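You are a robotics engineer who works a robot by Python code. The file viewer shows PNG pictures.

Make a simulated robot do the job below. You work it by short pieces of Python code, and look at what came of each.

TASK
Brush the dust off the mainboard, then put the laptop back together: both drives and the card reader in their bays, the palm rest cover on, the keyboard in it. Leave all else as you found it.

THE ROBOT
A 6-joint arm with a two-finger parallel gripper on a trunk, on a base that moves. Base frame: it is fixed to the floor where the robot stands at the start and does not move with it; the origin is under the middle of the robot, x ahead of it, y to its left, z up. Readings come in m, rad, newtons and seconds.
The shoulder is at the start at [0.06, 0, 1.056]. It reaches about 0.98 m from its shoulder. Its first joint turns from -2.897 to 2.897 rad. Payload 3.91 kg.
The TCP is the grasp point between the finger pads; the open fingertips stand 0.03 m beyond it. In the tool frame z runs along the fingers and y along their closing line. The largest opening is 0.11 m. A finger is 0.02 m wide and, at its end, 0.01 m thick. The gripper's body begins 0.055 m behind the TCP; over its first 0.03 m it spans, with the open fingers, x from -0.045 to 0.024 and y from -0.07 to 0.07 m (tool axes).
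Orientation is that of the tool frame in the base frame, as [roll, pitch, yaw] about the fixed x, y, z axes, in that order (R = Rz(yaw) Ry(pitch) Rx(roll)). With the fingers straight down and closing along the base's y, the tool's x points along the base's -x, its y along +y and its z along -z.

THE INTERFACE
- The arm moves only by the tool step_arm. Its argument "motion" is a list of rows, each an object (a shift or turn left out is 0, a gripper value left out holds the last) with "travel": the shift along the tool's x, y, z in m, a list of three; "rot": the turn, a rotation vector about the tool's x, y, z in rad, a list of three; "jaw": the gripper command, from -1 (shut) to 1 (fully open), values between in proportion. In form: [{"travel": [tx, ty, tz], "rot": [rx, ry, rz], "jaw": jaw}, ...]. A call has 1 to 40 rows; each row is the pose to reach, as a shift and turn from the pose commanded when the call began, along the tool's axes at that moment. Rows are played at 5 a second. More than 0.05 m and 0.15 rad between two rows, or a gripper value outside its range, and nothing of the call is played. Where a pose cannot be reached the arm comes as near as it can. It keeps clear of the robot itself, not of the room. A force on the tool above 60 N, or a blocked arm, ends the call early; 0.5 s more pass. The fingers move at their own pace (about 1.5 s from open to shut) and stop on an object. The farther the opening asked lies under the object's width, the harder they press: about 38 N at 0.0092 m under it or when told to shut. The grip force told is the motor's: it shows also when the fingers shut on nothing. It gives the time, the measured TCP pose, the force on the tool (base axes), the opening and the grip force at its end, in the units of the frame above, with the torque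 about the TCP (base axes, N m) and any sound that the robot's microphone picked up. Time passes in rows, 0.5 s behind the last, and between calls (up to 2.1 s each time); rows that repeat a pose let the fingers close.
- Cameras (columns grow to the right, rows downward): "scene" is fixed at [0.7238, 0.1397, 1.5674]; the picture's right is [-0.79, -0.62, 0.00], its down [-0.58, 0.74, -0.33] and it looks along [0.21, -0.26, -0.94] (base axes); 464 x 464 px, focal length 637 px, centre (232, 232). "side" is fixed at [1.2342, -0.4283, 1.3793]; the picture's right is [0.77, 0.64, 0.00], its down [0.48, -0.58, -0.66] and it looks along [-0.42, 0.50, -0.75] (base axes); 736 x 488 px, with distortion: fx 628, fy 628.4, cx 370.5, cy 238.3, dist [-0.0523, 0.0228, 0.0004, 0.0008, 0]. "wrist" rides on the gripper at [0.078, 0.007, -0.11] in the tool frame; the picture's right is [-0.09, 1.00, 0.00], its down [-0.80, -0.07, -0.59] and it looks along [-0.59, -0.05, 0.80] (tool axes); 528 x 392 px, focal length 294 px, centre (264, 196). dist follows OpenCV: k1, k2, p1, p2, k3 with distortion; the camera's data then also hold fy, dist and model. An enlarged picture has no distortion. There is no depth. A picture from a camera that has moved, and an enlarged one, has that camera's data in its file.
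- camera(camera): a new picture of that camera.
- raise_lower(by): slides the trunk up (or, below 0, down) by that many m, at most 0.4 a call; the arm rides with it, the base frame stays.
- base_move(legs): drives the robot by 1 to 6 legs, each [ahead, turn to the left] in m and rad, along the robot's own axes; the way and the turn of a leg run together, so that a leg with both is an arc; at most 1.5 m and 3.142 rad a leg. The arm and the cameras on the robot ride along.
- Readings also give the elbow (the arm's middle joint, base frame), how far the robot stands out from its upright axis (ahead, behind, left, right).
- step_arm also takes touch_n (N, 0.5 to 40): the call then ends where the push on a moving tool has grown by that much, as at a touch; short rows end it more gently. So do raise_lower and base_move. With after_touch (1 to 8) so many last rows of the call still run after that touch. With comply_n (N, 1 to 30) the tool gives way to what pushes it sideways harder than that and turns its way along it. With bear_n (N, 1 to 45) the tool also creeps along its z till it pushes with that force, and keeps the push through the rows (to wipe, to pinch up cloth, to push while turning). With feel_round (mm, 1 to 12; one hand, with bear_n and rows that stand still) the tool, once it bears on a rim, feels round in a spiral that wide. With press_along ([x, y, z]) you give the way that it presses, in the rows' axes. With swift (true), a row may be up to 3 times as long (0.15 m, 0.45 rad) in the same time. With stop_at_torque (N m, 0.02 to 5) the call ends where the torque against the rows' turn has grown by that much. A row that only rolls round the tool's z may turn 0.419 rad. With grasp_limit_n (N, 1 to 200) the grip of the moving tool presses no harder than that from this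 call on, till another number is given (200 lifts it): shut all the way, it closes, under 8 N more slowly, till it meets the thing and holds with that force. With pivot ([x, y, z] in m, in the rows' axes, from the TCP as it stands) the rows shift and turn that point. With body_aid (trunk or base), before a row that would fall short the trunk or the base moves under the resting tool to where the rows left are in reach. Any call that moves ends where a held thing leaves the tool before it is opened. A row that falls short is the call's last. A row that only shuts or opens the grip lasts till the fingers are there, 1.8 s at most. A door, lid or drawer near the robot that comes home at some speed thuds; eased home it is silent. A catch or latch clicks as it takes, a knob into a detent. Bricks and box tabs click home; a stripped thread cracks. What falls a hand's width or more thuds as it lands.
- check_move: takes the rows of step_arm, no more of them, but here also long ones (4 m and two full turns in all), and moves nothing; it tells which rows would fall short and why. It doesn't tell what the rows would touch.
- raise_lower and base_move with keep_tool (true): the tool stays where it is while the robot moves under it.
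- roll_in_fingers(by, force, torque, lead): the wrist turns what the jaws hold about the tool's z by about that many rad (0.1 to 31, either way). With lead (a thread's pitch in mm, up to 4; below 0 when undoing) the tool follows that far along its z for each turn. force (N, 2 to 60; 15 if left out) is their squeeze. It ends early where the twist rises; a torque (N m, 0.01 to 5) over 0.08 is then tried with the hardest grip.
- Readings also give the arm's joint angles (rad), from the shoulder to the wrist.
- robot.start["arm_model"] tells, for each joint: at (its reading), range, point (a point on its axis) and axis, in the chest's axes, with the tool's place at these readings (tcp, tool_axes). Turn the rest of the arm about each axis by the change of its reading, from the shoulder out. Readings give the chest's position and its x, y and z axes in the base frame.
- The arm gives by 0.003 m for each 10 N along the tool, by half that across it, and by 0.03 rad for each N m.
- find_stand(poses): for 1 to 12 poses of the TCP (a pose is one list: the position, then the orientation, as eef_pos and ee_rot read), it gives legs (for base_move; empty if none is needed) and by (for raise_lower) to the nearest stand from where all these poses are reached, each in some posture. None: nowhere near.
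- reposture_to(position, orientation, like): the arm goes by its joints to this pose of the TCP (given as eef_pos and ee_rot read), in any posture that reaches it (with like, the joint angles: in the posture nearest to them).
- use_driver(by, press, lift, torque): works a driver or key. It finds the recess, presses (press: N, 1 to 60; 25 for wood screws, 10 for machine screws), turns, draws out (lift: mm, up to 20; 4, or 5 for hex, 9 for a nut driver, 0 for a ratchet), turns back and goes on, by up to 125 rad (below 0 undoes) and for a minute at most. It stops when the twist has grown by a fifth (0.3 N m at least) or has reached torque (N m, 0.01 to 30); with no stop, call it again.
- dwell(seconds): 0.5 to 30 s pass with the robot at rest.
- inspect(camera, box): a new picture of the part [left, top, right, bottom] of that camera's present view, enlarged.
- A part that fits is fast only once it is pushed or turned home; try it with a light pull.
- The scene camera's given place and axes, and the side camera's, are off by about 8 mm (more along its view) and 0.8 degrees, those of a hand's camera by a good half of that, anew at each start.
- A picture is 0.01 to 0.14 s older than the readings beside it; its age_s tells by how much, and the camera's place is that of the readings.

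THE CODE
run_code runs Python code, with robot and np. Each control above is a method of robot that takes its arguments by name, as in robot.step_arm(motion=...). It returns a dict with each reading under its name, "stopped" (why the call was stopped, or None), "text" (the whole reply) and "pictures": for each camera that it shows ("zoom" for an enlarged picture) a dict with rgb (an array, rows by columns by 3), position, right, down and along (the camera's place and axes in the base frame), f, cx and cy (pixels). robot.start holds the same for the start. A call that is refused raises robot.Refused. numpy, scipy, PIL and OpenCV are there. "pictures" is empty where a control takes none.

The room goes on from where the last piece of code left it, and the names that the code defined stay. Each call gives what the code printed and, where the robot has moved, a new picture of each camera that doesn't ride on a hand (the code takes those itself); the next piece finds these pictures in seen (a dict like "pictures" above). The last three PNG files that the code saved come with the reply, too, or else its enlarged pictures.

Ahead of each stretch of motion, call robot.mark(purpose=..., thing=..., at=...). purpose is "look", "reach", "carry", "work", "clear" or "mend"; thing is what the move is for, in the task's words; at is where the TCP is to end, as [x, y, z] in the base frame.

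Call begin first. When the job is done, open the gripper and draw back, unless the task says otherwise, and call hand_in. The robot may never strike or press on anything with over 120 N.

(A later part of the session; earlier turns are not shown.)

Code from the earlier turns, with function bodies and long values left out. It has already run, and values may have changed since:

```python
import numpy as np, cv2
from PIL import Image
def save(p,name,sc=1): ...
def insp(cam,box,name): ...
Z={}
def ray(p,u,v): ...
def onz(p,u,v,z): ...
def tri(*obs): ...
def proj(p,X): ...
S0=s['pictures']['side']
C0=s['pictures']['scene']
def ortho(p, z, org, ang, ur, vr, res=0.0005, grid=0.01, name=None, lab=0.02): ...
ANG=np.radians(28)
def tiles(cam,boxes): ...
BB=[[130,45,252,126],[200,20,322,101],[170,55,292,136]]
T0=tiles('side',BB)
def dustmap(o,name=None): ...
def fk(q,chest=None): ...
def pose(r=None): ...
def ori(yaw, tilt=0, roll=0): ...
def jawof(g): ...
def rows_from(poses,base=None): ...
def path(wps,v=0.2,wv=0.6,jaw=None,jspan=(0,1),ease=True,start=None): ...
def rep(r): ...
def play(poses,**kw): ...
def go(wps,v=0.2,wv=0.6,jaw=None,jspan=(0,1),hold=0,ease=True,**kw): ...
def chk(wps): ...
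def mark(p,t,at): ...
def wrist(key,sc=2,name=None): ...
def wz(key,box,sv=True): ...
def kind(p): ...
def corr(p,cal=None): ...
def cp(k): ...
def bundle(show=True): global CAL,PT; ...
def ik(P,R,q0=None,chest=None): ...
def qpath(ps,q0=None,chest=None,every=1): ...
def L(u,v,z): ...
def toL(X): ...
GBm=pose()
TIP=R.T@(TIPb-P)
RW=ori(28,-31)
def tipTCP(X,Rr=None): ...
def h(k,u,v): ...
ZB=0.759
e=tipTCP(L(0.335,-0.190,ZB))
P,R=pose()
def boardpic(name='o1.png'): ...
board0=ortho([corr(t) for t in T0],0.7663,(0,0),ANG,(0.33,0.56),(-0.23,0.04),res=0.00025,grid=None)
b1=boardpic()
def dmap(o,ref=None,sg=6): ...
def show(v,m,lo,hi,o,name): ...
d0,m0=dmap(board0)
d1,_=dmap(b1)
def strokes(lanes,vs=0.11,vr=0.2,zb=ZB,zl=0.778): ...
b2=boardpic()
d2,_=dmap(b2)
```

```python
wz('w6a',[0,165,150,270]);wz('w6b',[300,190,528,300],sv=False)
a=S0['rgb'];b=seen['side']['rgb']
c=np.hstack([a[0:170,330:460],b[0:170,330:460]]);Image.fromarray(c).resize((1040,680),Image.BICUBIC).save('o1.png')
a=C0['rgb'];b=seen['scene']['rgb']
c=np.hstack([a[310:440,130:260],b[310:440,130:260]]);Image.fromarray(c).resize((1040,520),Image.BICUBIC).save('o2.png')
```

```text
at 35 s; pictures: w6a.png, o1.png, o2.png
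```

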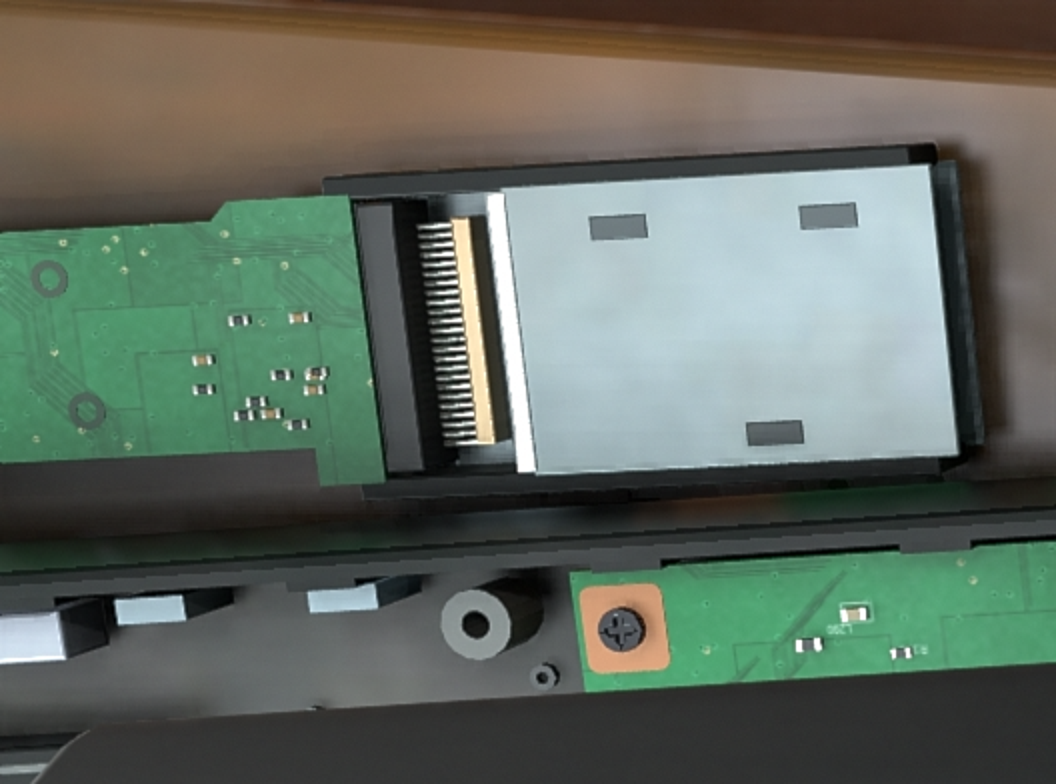

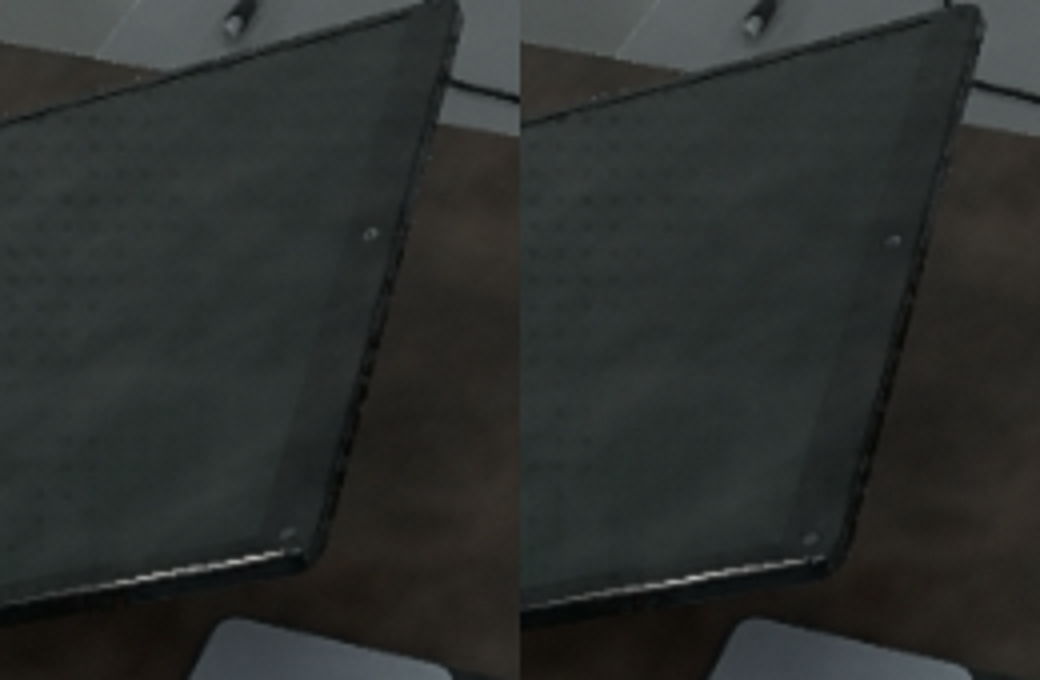

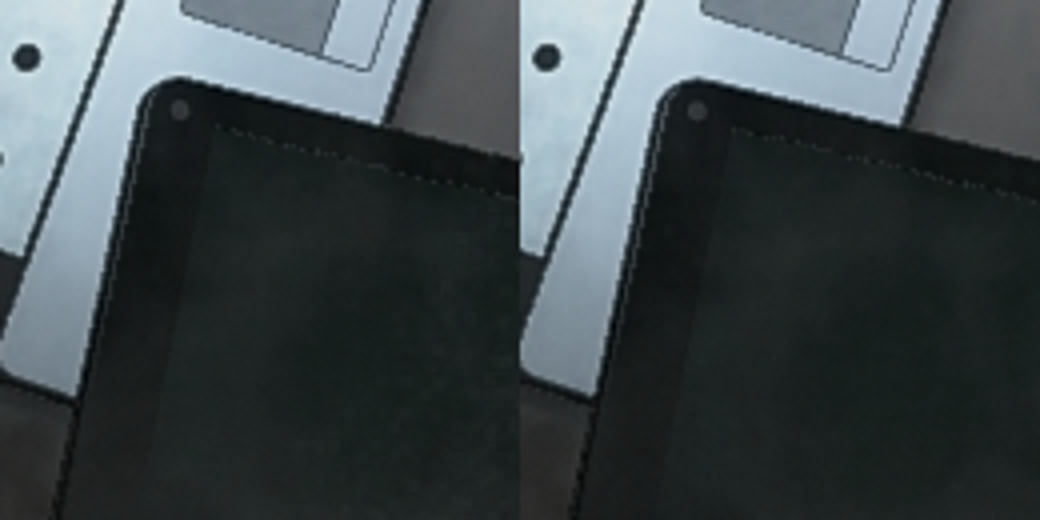

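```python
strokes([(-0.062,0.53,0.415),(-0.035,0.505,0.418),(-0.01,0.525,0.418),(0.012,0.54,0.418),(0.004,0.54,0.418)])
b3=boardpic();d3,_=dmap(b3)
show(d3,m0,0.25,0.7,b3,'d0.png');wrist('w7');
```

```text
t 43.1 pos [0.3519, 0.1738, 0.8322] rot [3.134, -0.546, -2.65] F [-0.2, 0.1, 0.4] T [-0.01, 0.01, -0.03] gap 0.0059 gf 37.8 stop None
   q [-0.524, 0.684, 0.0, 2.105, 0.03, 0.899, 0.009] chest [0.0012, 0.0015, 1.0563]
   > joints allow a turn about the tool's z of: [2.967, -2.967]
t 49.1 pos [0.3455, 0.1876, 0.8322] rot [-3.134, -0.536, -2.657] F [-0.3, 0.1, -0.3] T [0.02, -0.02, 0.03] gap 0.0059 gf 38.2 stop None
   q [-0.562, 0.681, 0.0, 2.105, 0.042, 0.892, 0.04] chest [0.0012, 0.0014, 1.0563]
   > joints allow a turn about the tool's z of: [2.967, -2.967]
at 49 s; pictures: scene, side, o1.png, d0.png, w7.png
```

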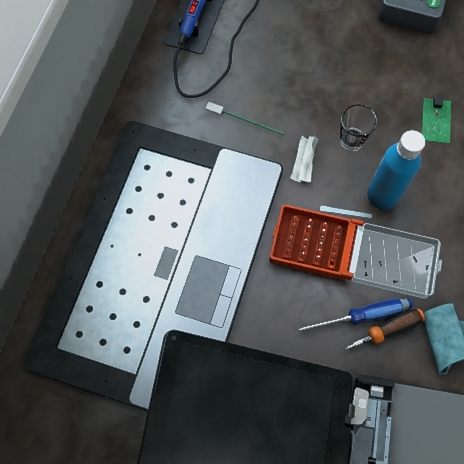

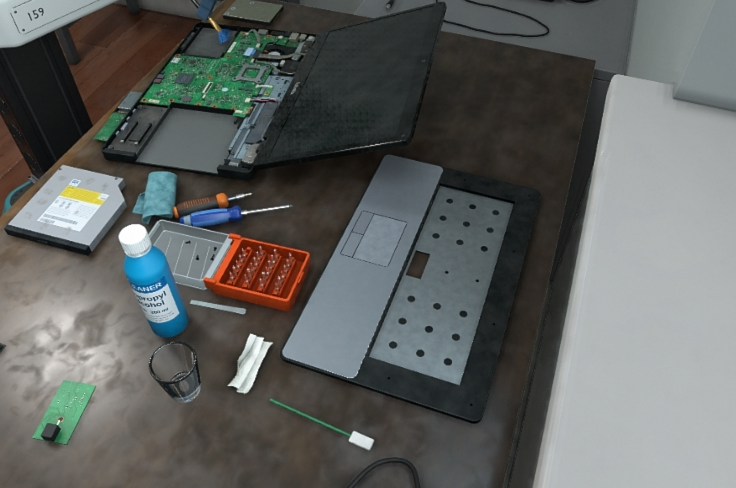

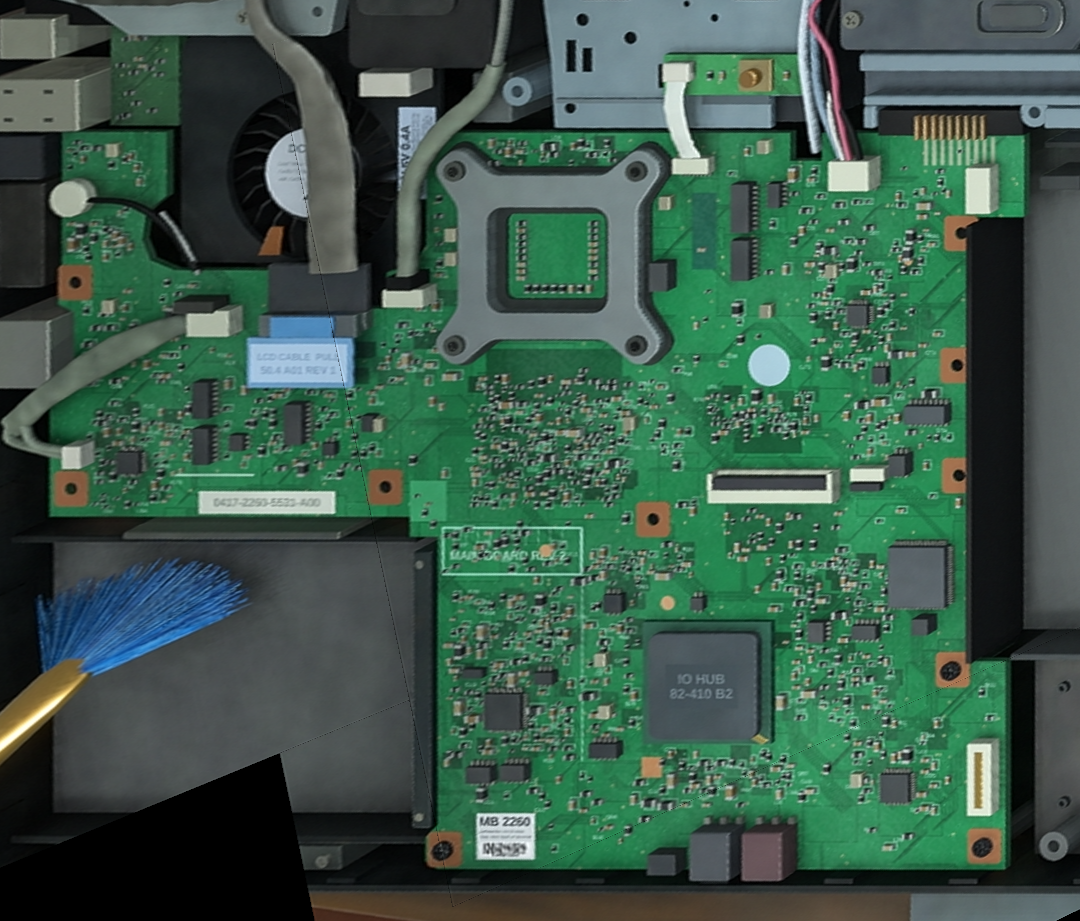

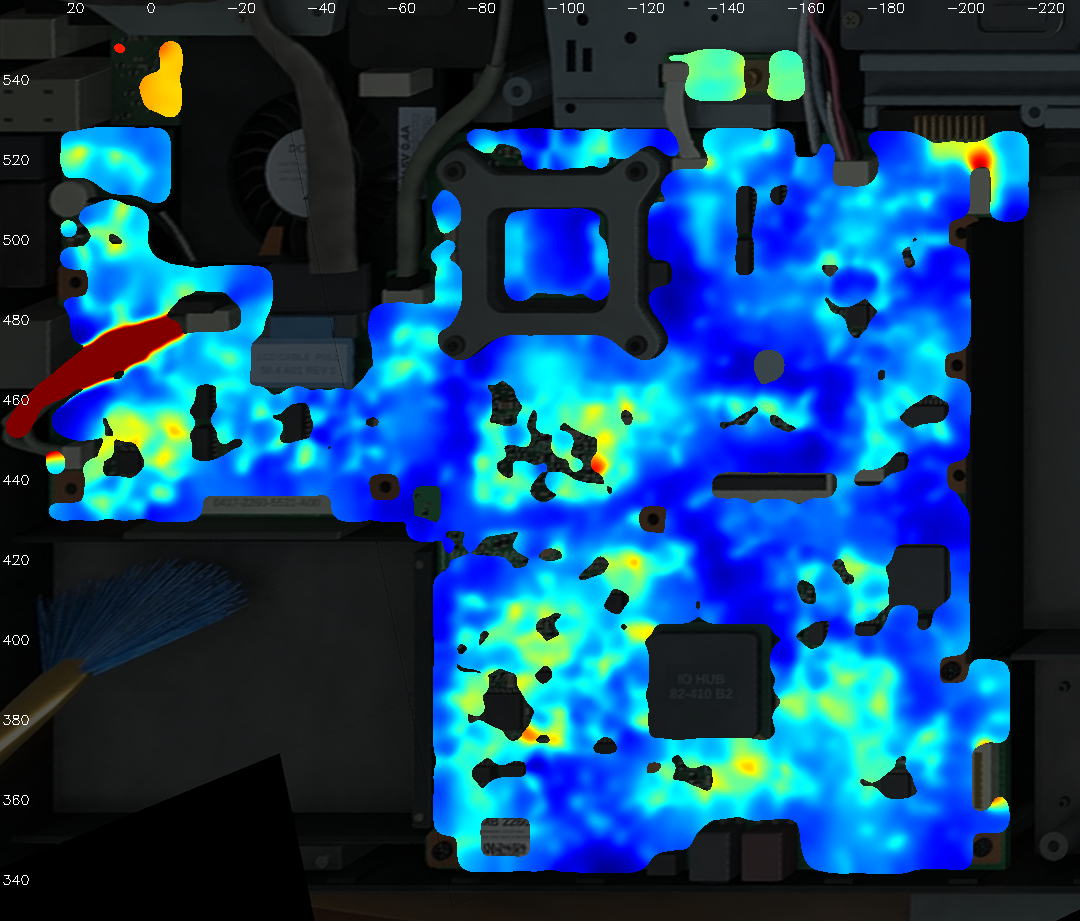

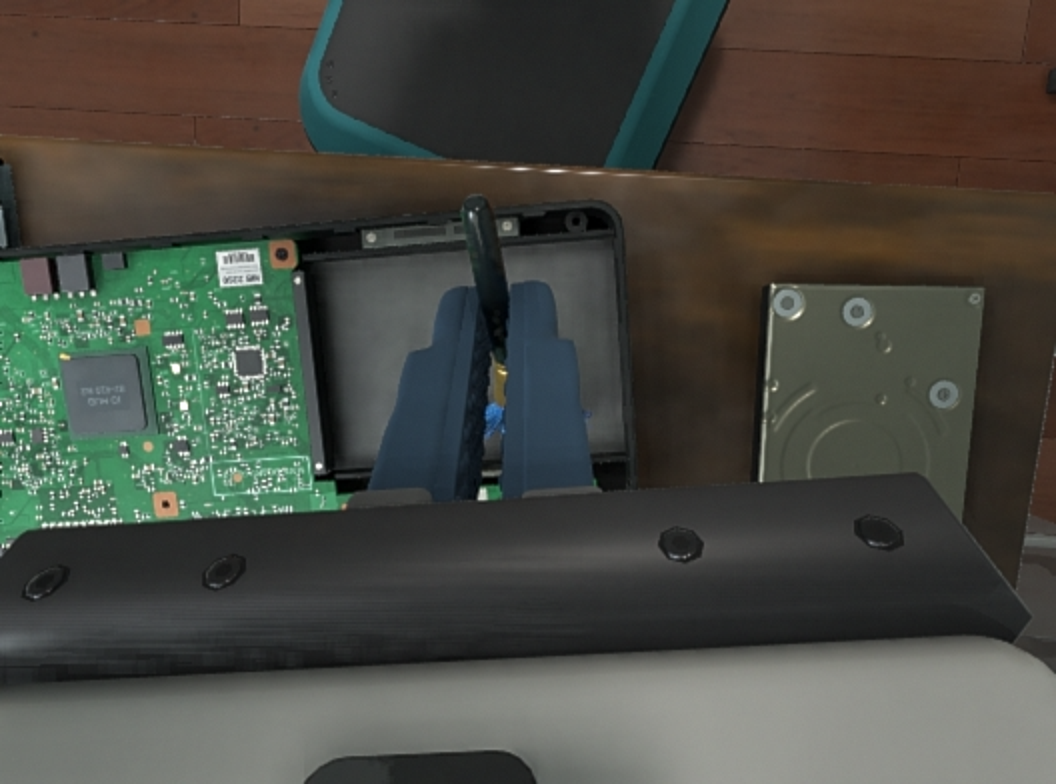

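```python
from scipy.ndimage import percentile_filter
def lowmap(o):
    f=cv2.GaussianBlur(o.astype(float),(0,0),1.0)+1
    r=f[...,0]/f[...,1]; r=np.where(f[...,1]>90,r,1.0)
    return cv2.resize(percentile_filter(r[::2,::2],12,size=13),(o.shape[1],o.shape[0]))
l3=lowmap(b3);l0=lowmap(board0)
show(l3,m0,0.15,0.5,b3,'d0.png')
wz('w7a',[130,90,330,250]);wz('w7b',[360,130,520,260]);
```

```text
at 49 s; pictures: d0.png, w7a.png, w7b.png
```

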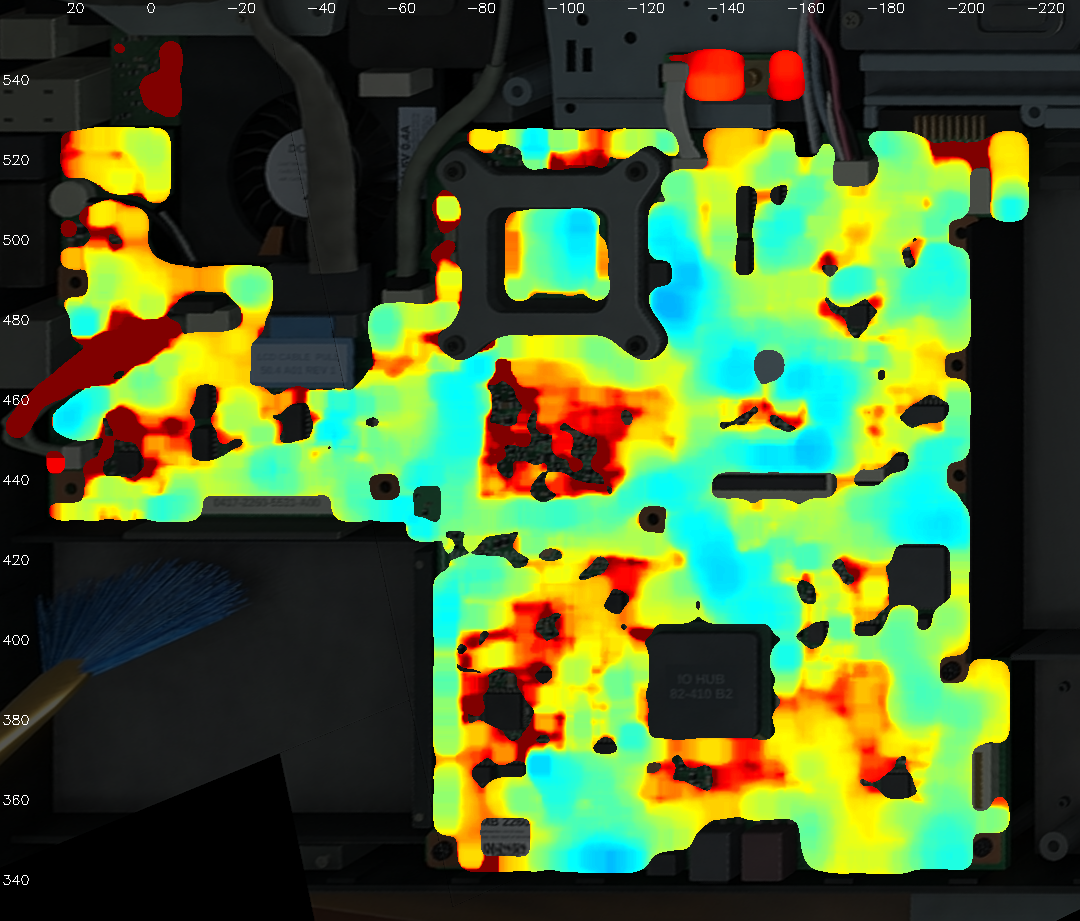

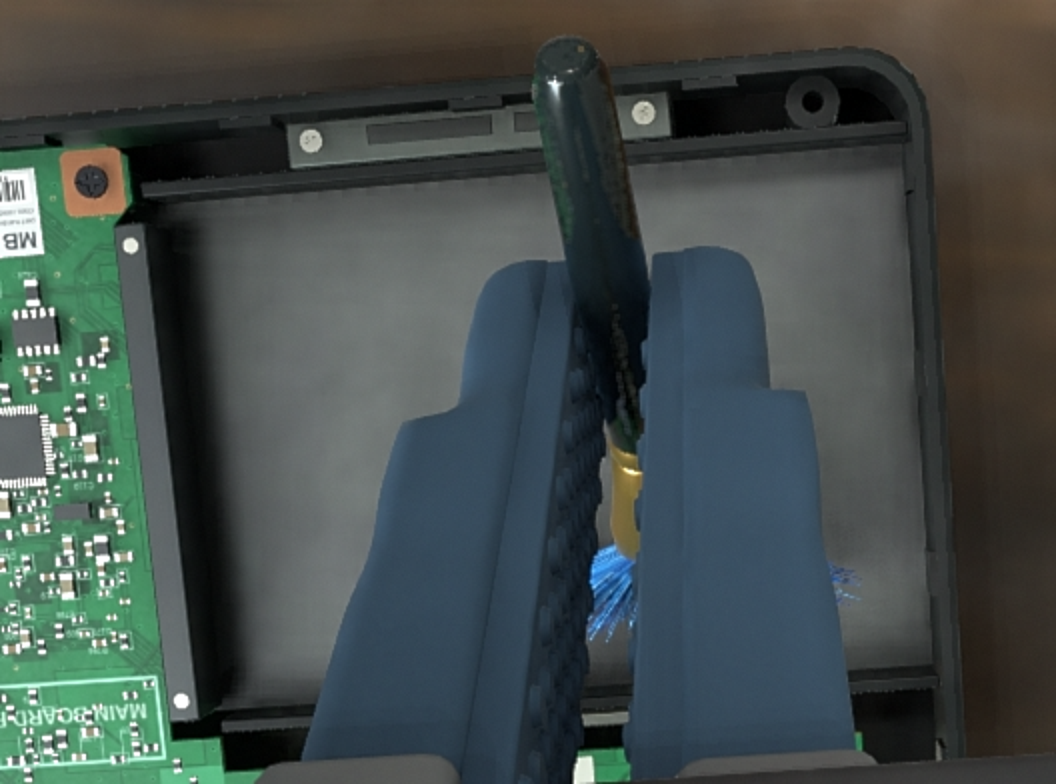

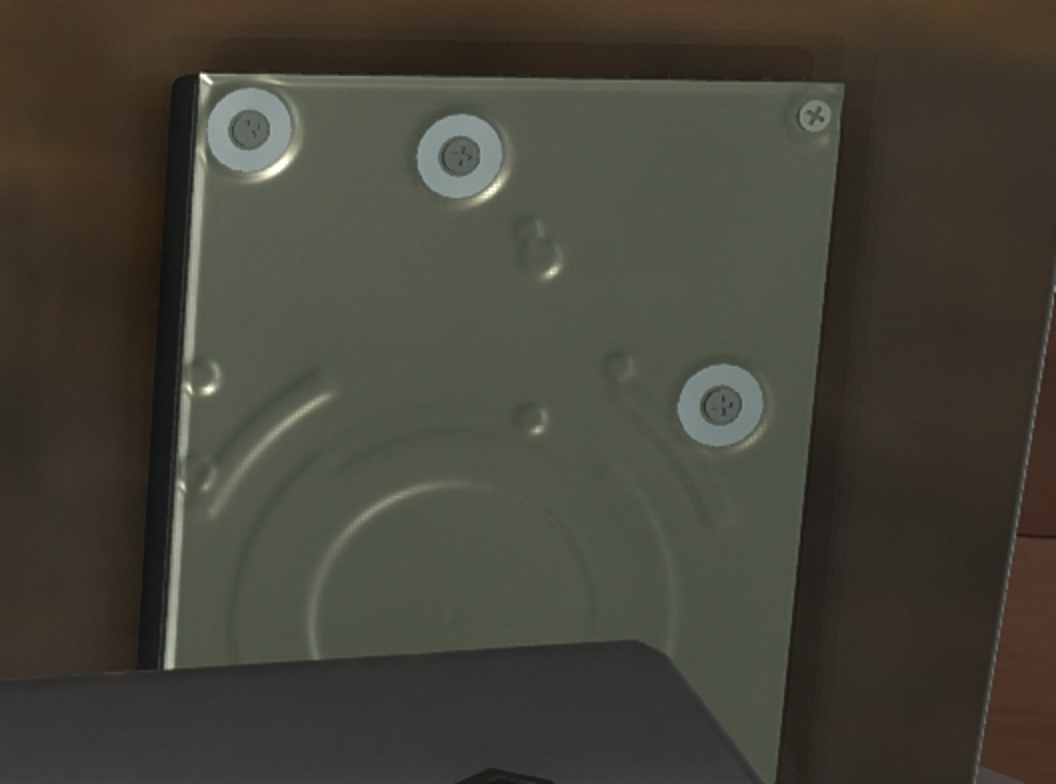

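```python
strokes([(0.006,0.54,0.418),(-0.03,0.51,0.418),(-0.082,0.535,0.338),(-0.115,0.535,0.338),(-0.15,0.535,0.338),(-0.19,0.535,0.338)],zb=0.7585)
b4=boardpic();d4,_=dmap(b4)
show(d3-d4,m0,-0.03,0.08,b4,'d0.png');show(dmap(b4)[0],m0,0.25,0.7,b4,'d1.png');
```

```text
t 54.5 pos [0.3592, 0.1577, 0.8323] rot [3.14, -0.546, -2.65] F [0.2, 0.2, -0.9] T [-0.01, -0.02, 0.02] gap 0.0059 gf 38.1 stop None
   q [-0.482, 0.682, 0.0, 2.107, -0.002, 0.897, -0.005] chest [0.0011, 0.0014, 1.0564]
   > joints allow a turn about the tool's z of: [2.967, -2.967]
t 61.9 pos [0.3313, 0.0439, 0.8295] rot [3.139, -0.539, -2.653] F [0.9, 1.2, -0.9] T [0.0, -0.03, -0.02] gap 0.0059 gf 37.7 stop None
   q [-0.25, 0.614, 0.0, 2.316, -0.176, 0.745, -0.075] chest [0.0012, 0.0016, 1.0564]
   > joints allow a turn about the tool's z of: [2.967, -2.793]
t 69.7 pos [0.3668, -0.0219, 0.8329] rot [3.139, -0.539, -2.653] F [-0.1, -0.3, 0.4] T [0.01, -0.04, 0.01] gap 0.0059 gf 38.0 stop None
   q [-0.068, 0.632, 0.0, 2.244, -0.297, 0.789, -0.154] chest [0.0012, 0.0015, 1.0564]
   > joints allow a turn about the tool's z of: [3.142, -2.793]
at 70 s; pictures: scene, side, o1.png, d0.png, d1.png
```

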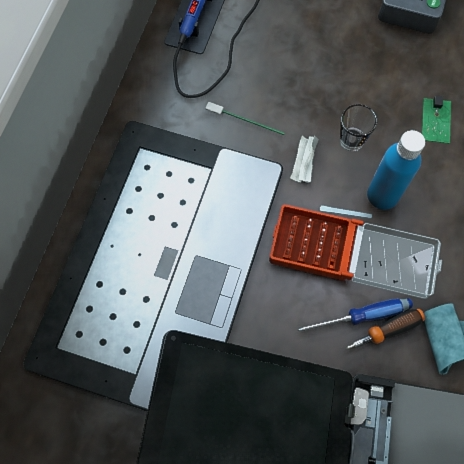

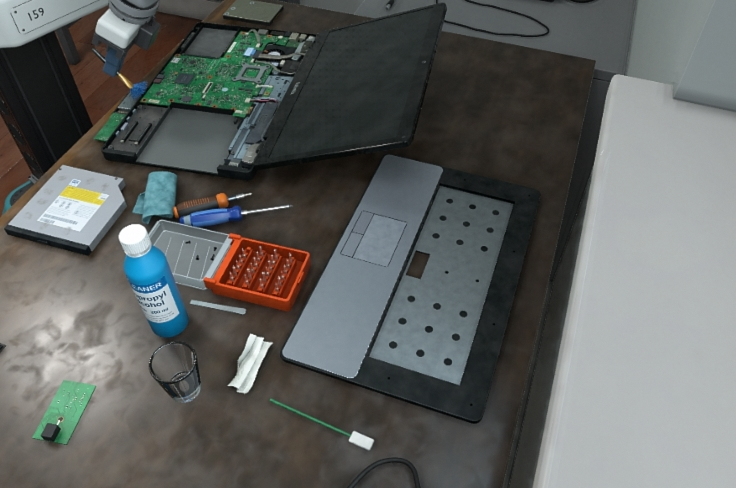

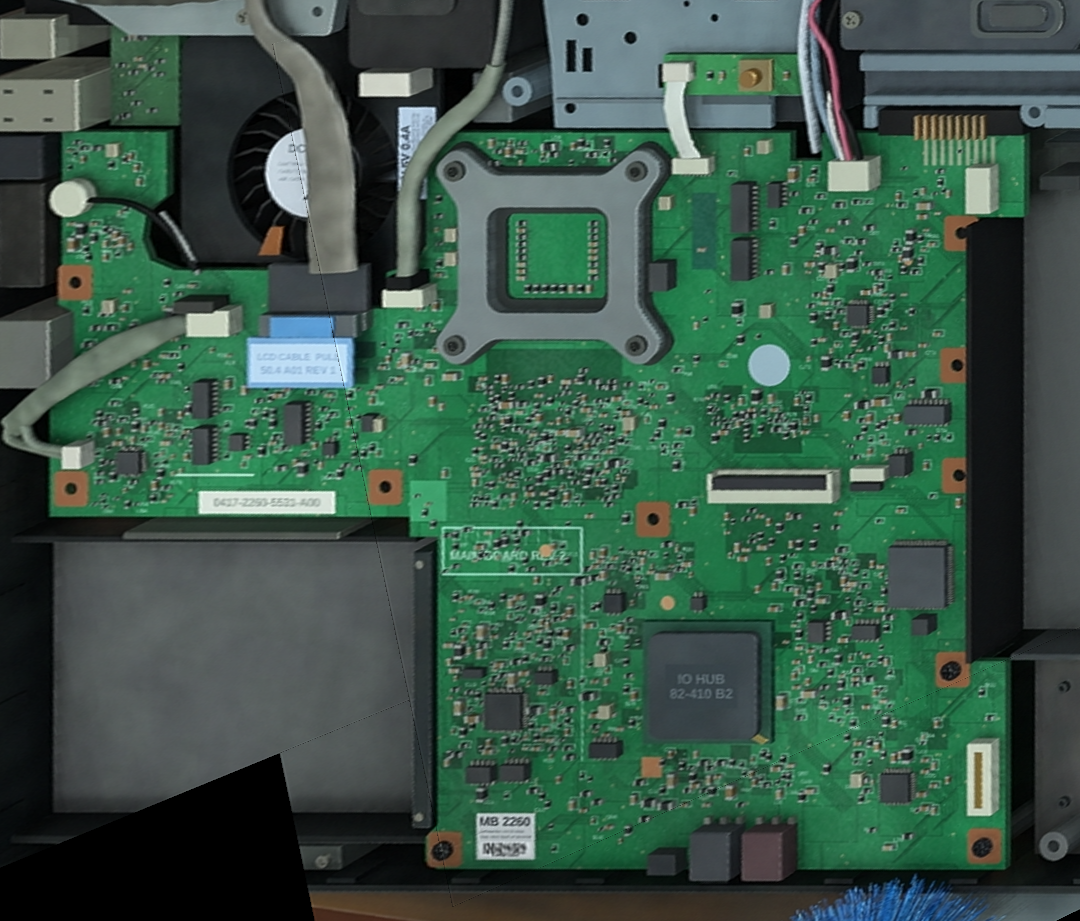

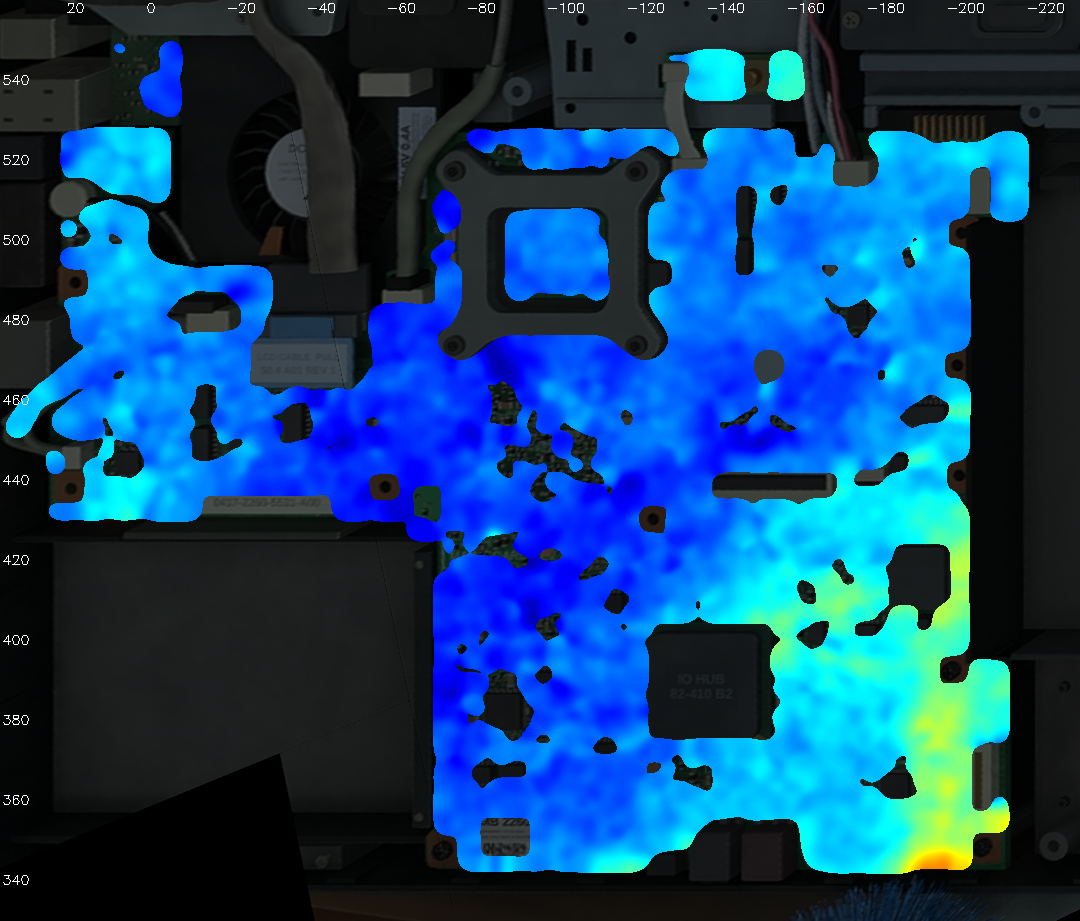

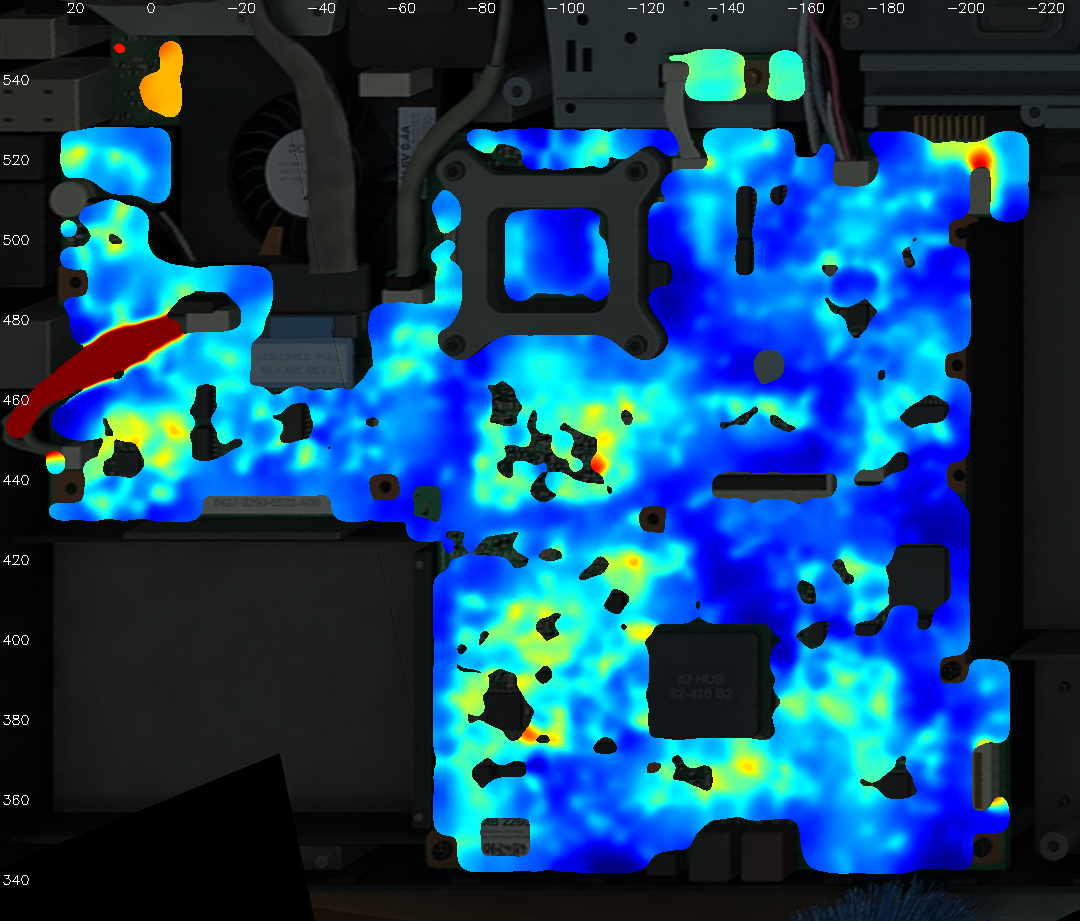

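```python
P,R=pose()
GBp,GBR=GBm
mark('carry','brush',GBp)
go([(P+[0.02,-0.01,0.035],ori(26,-27)),(np.array([0.58,-0.14,0.875]),ori(8,12)),(np.array([0.688,-0.185,0.825]),ori(-1.5,34)),(GBp+[0,0,0.012],GBR)],v=0.2,wv=0.6)
r=go([(GBp+[0,0,0.001],GBR)],v=0.04,touch_n=3)
Z['k']=insp('side',[130,190,250,290],'z1.png')
```

```text
t 73.2 pos [0.6991, -0.1868, 0.7963] rot [-3.137, 0.609, 3.111] F [-0.8, 1.3, 0.1] T [0.01, -0.02, -0.02] gap 0.0059 gf 38.3 stop None
   q [0.335, 0.913, 0.0, 1.721, 2.023, 0.187, -2.281] chest [0.0012, 0.0015, 1.0564]
   > joints allow a turn about the tool's z of: [5.236, -0.698]
t 74.2 pos [0.699, -0.1871, 0.7851] rot [3.138, 0.616, 3.107] F [-0.3, 0.6, 0.3] T [0.0, -0.03, -0.02] gap 0.0059 gf 38.2 stop None
   q [0.337, 0.934, 0.0, 1.717, 2.096, 0.202, -2.354] chest [0.0013, 0.0014, 1.0564]
   > joints allow a turn about the tool's z of: [5.411, -0.698]
z1.png (486, 736, 3) {'position': array([ 1.2342, -0.4283,  1.3793]), 'right': array([0.7653, 0.6437, 0.    ]), 'down': array([ 0.4837, -0.5751, -0.6598]), 'along': array([-0.4247,  0.5049, -0.7515]), 'f': 3032.9, 'cx': 1245.1, 'cy': 234.9, 'age_s': 0.128}
at 74 s; pictures: scene, side, z1.png
```

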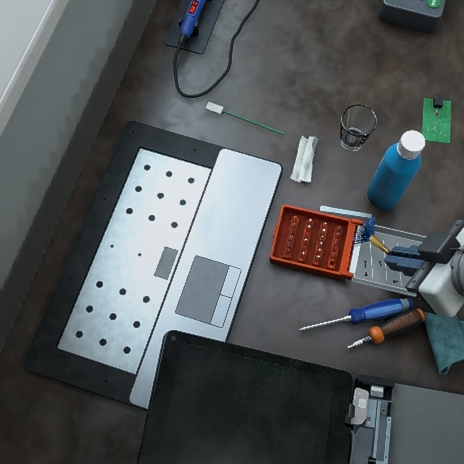

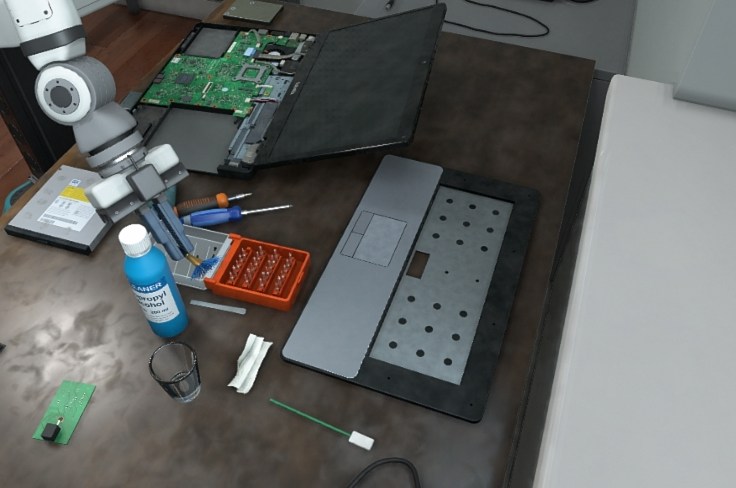

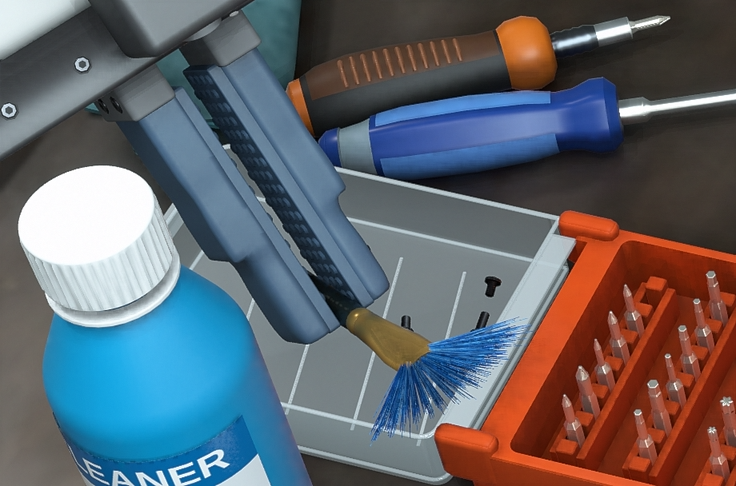

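```python
for nm,uv in {'rearfront':(313,45),'A':(586,107),'B':(562,138),'C':(593,197),'D':(434,399),'bezelfront':(66,308),'bezelfront2':(51,321),'bezelback2':(421,417)}.items():
    print(nm,toL(onz(cp('ze'),*uv,0.7635)))
ortho([cp('S0'),cp('ze')],0.7635,(0,0),ANG,(0.26,0.46),(-0.56,-0.33),res=0.00025,grid=0.01,lab=0.01,name='o1.png')
ortho([cp('w4'),cp('w4d'),cp('w4a')],0.7657,(0,0),ANG,(0.32,0.56),(-0.39,-0.17),res=0.00025,grid=0.01,lab=0.01,name='o2.png')
ortho([cp('S0'),cp('za'),cp('zc'),cp('zd')],0.7657,(0,0),ANG,(0.32,0.56),(-0.39,-0.17),res=0.00025,grid=0.01,lab=0.01,name='o3.png');
```

```text
rearfront [ 0.2954 -0.3749  0.7635]
A [ 0.3998 -0.3841  0.7635]
B [ 0.3989 -0.3994  0.7635]
C [ 0.4214 -0.4224  0.7635]
D [ 0.4143 -0.5111  0.7635]
bezelfront [ 0.2846 -0.5004  0.7635]
bezelfront2 [ 0.2833 -0.5063  0.7635]
bezelback2 [ 0.414  -0.5183  0.7635]
at 74 s; pictures: o1.png, o2.png, o3.png
```

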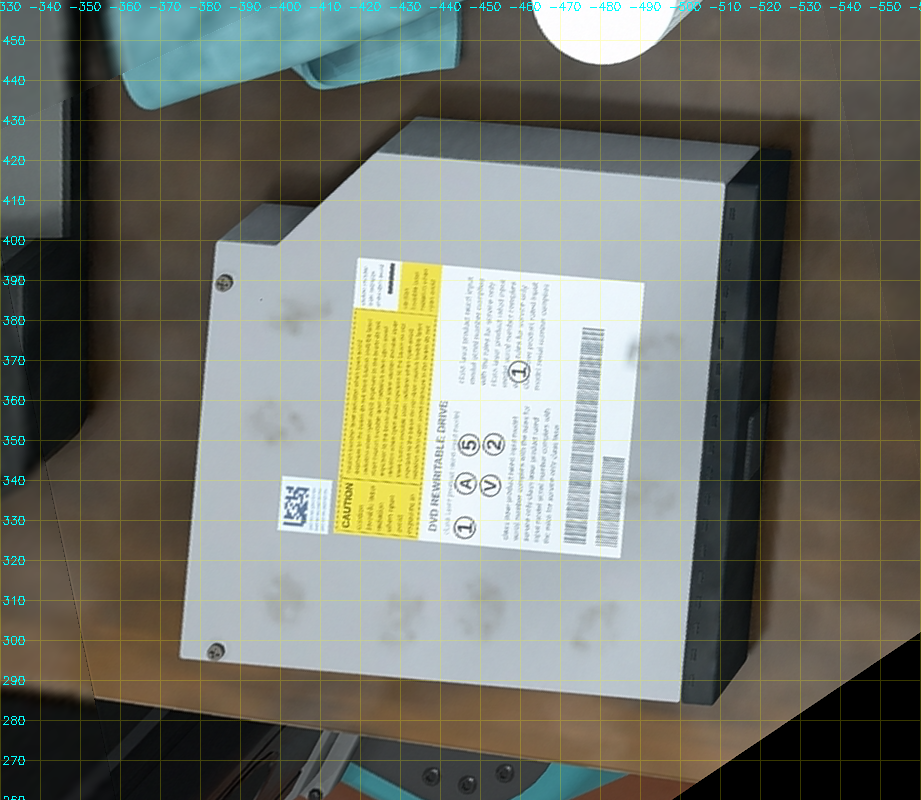

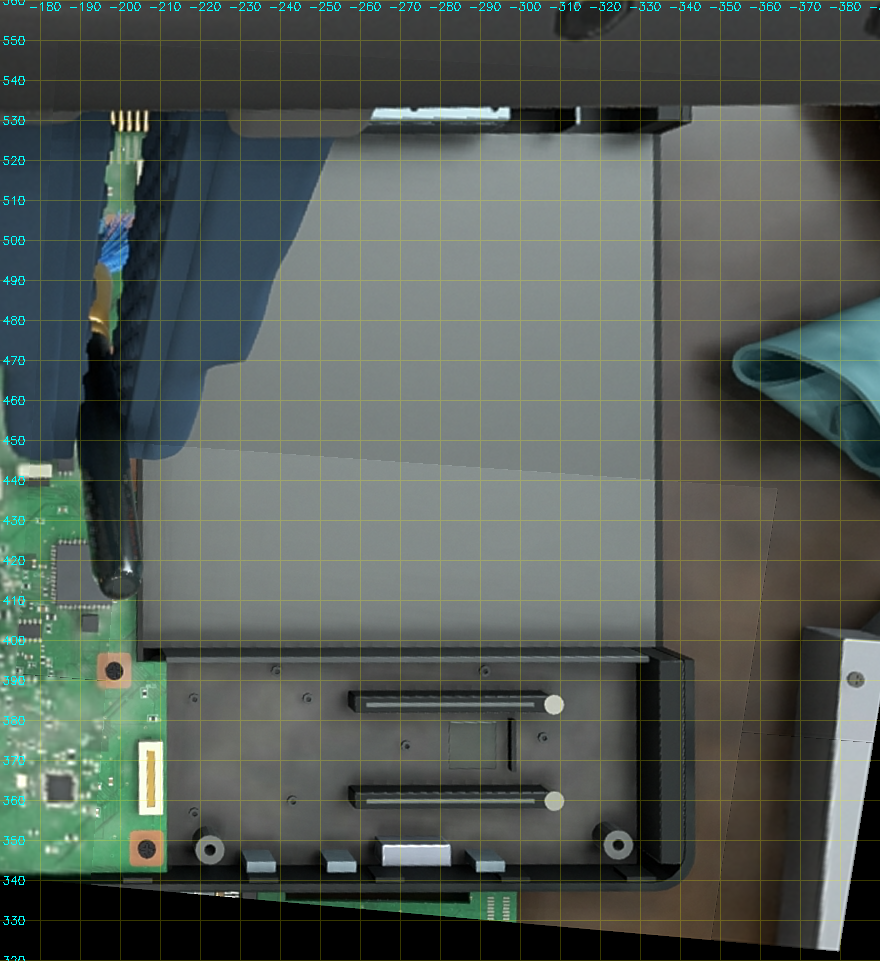

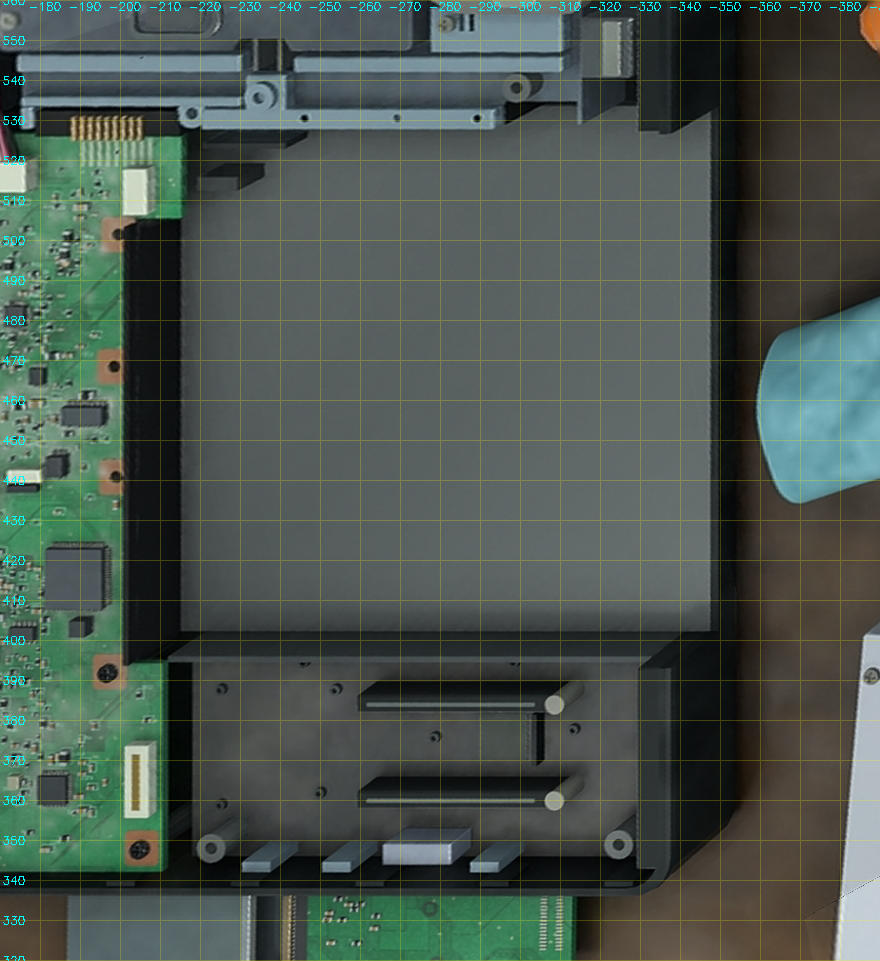

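```python
P,R=pose()
mark('clear','brush',P-R[:,2]*0.05)
play([(P,R,jawof(0.018))]*2)
YD=28-4.85-90
RD=ori(YD);GD=L(0.3473,-0.3835,0.7565+0.03)
ps=path([(P-R[:,2]*0.045+[0,0,0.005],R),(np.array([0.60,-0.18,0.865]),ori(-25,15)),(GD+[0,0,0.035],RD)],v=0.2,jaw=1,jspan=(0.25,0.8))
qpath(ps,every=3)
mark('reach','optical drive',GD)
play(ps+[ps[-1]])
wrist('w8');Z['k']=insp('side',[0,140,260,300],'z1.png')
```

```text
t 75.0 pos [0.6991, -0.1871, 0.7848] rot [3.138, 0.615, 3.107] F [0.1, 0.3, 0.2] T [0.0, 0.02, 0.0] gap 0.0177 gf 0.0 stop None
   q [0.337, 0.935, 0.0, 1.716, 2.096, 0.202, -2.354] chest [0.0012, 0.0014, 1.0564]
   > mean force: [-0.08, -0.37, -0.06]
   > joints allow a turn about the tool's z of: [5.411, -0.698]
0 [ 0.692 -0.187  0.798] [ 0.35  0.9   0.    1.75  2.08  0.21 -2.35] 0.0
3 [ 0.646 -0.184  0.848] [ 0.35  0.74  0.    1.89  1.64  0.13 -1.84] 0.0
6 [ 0.606 -0.18   0.865] [ 0.31  0.67  0.    1.88 -0.08  0.31  0.15] 0.0
9 [ 0.563 -0.178  0.861] [ 0.32  0.64  0.    1.92 -0.12  0.43  0.43] 0.0
12 [ 0.519 -0.176  0.844] [ 0.36  0.64  0.    1.99 -0.08  0.47  0.65] 0.0
15 [ 0.487 -0.176  0.822] [0.39 0.66 0.   2.06 0.   0.42 0.77] 0.0
t 79.1 pos [0.4875, -0.1737, 0.8226] rot [3.139, 0.001, 1.975] F [0.1, 0.1, 0.8] T [-0.04, 0.01, -0.03] gap 0.1101 gf 0.0 stop None
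   q [0.389, 0.653, 0.0, 2.063, 0.0, 0.422, 0.778] chest [0.0012, 0.0013, 1.0564]
   > joints allow a turn about the tool's z of: [2.269, -3.665]
z1.png (486, 736, 3) {'position': array([ 1.2342, -0.4283,  1.3793]), 'right': array([0.7653, 0.6437, 0.    ]), 'down': array([ 0.4837, -0.5751, -0.6598]), 'along': array([-0.4247,  0.5049, -0.7515]), 'f': 1733.1, 'cx': 1041.5, 'cy': 294.8, 'age_s': 0.113}
at 79 s; pictures: scene, side, w8.png, z1.png
```

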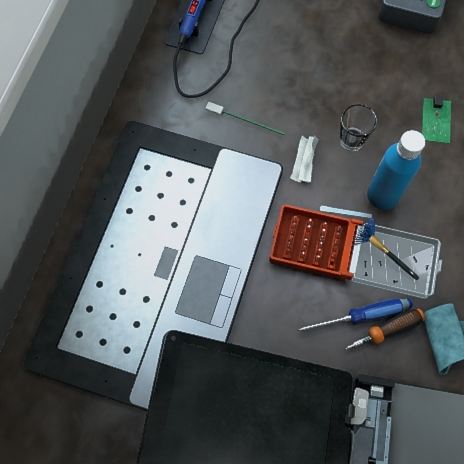

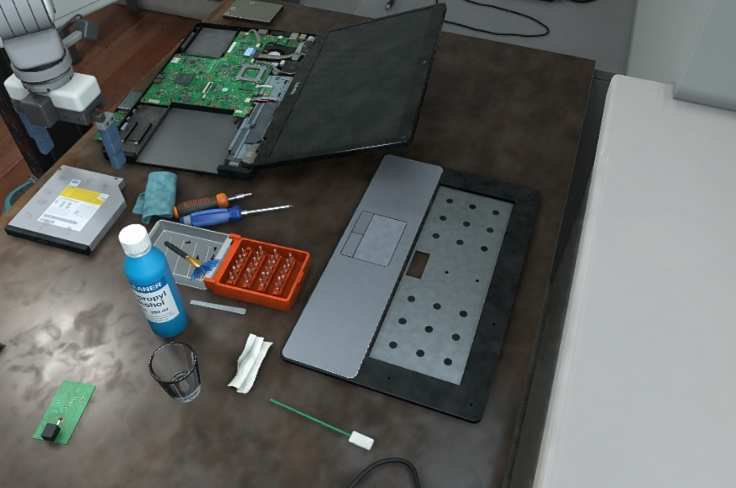

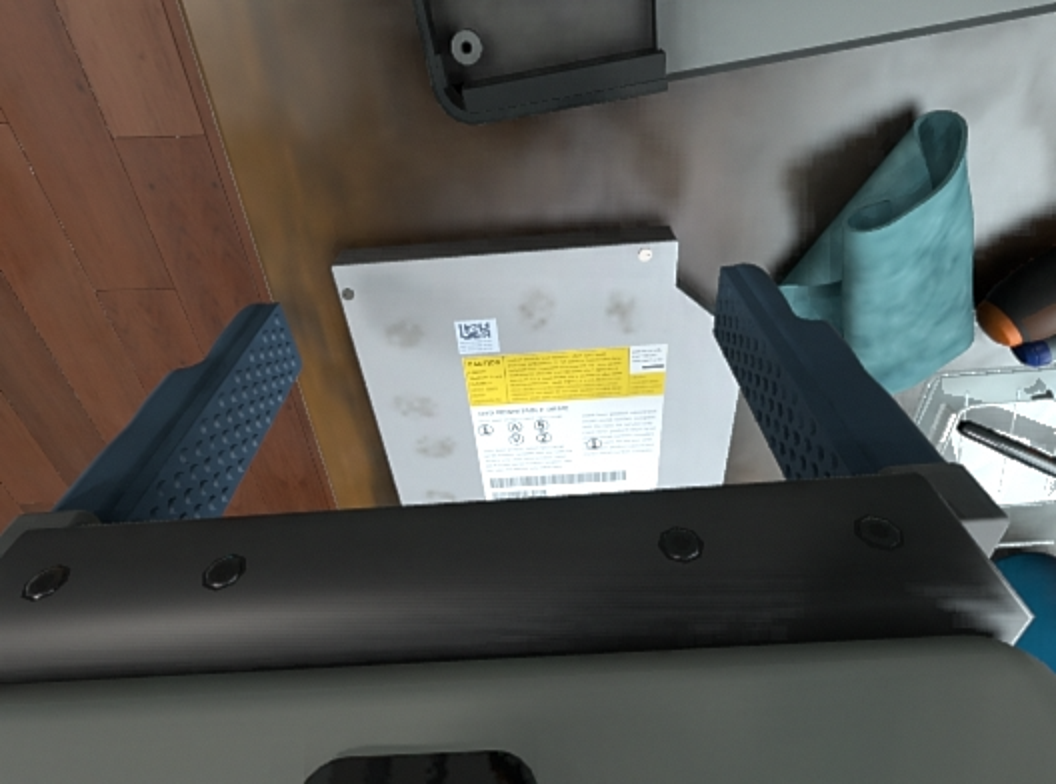

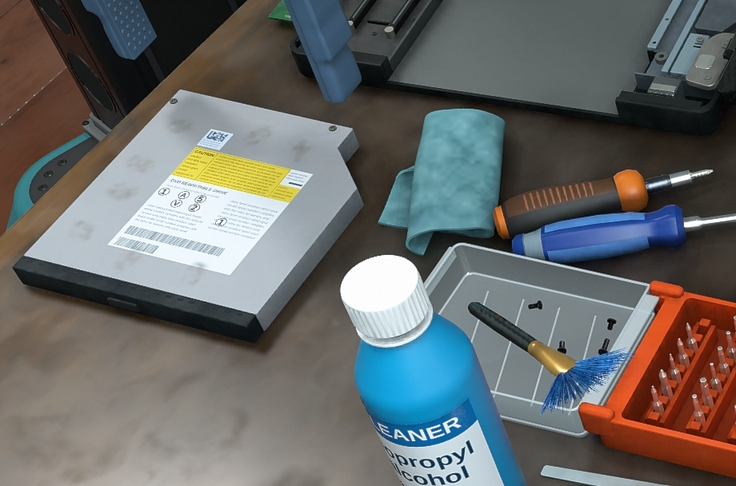

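```python
wz('w8a',[150,70,380,240]);wz('w8b',[190,0,500,130])
for n in ['dvds1','dvds2','dvdA','dvdB','dvd1','dvd2']: print(n,proj(cp('w8a'),PT[n])*2)
print(proj(cp('w8b'),PT['boss'])*2)
```

```text
dvds1 [122.0292 371.6612]
dvds2 [800.4652 279.4875]
dvdA [877.1319 250.0519]
dvdB [869.6045 350.4517]
dvd1 [684.9279 708.7211]
dvd2 [571.4804 695.3528]
[155.7862 101.8785]
at 79 s; pictures: w8a.png, w8b.png
```

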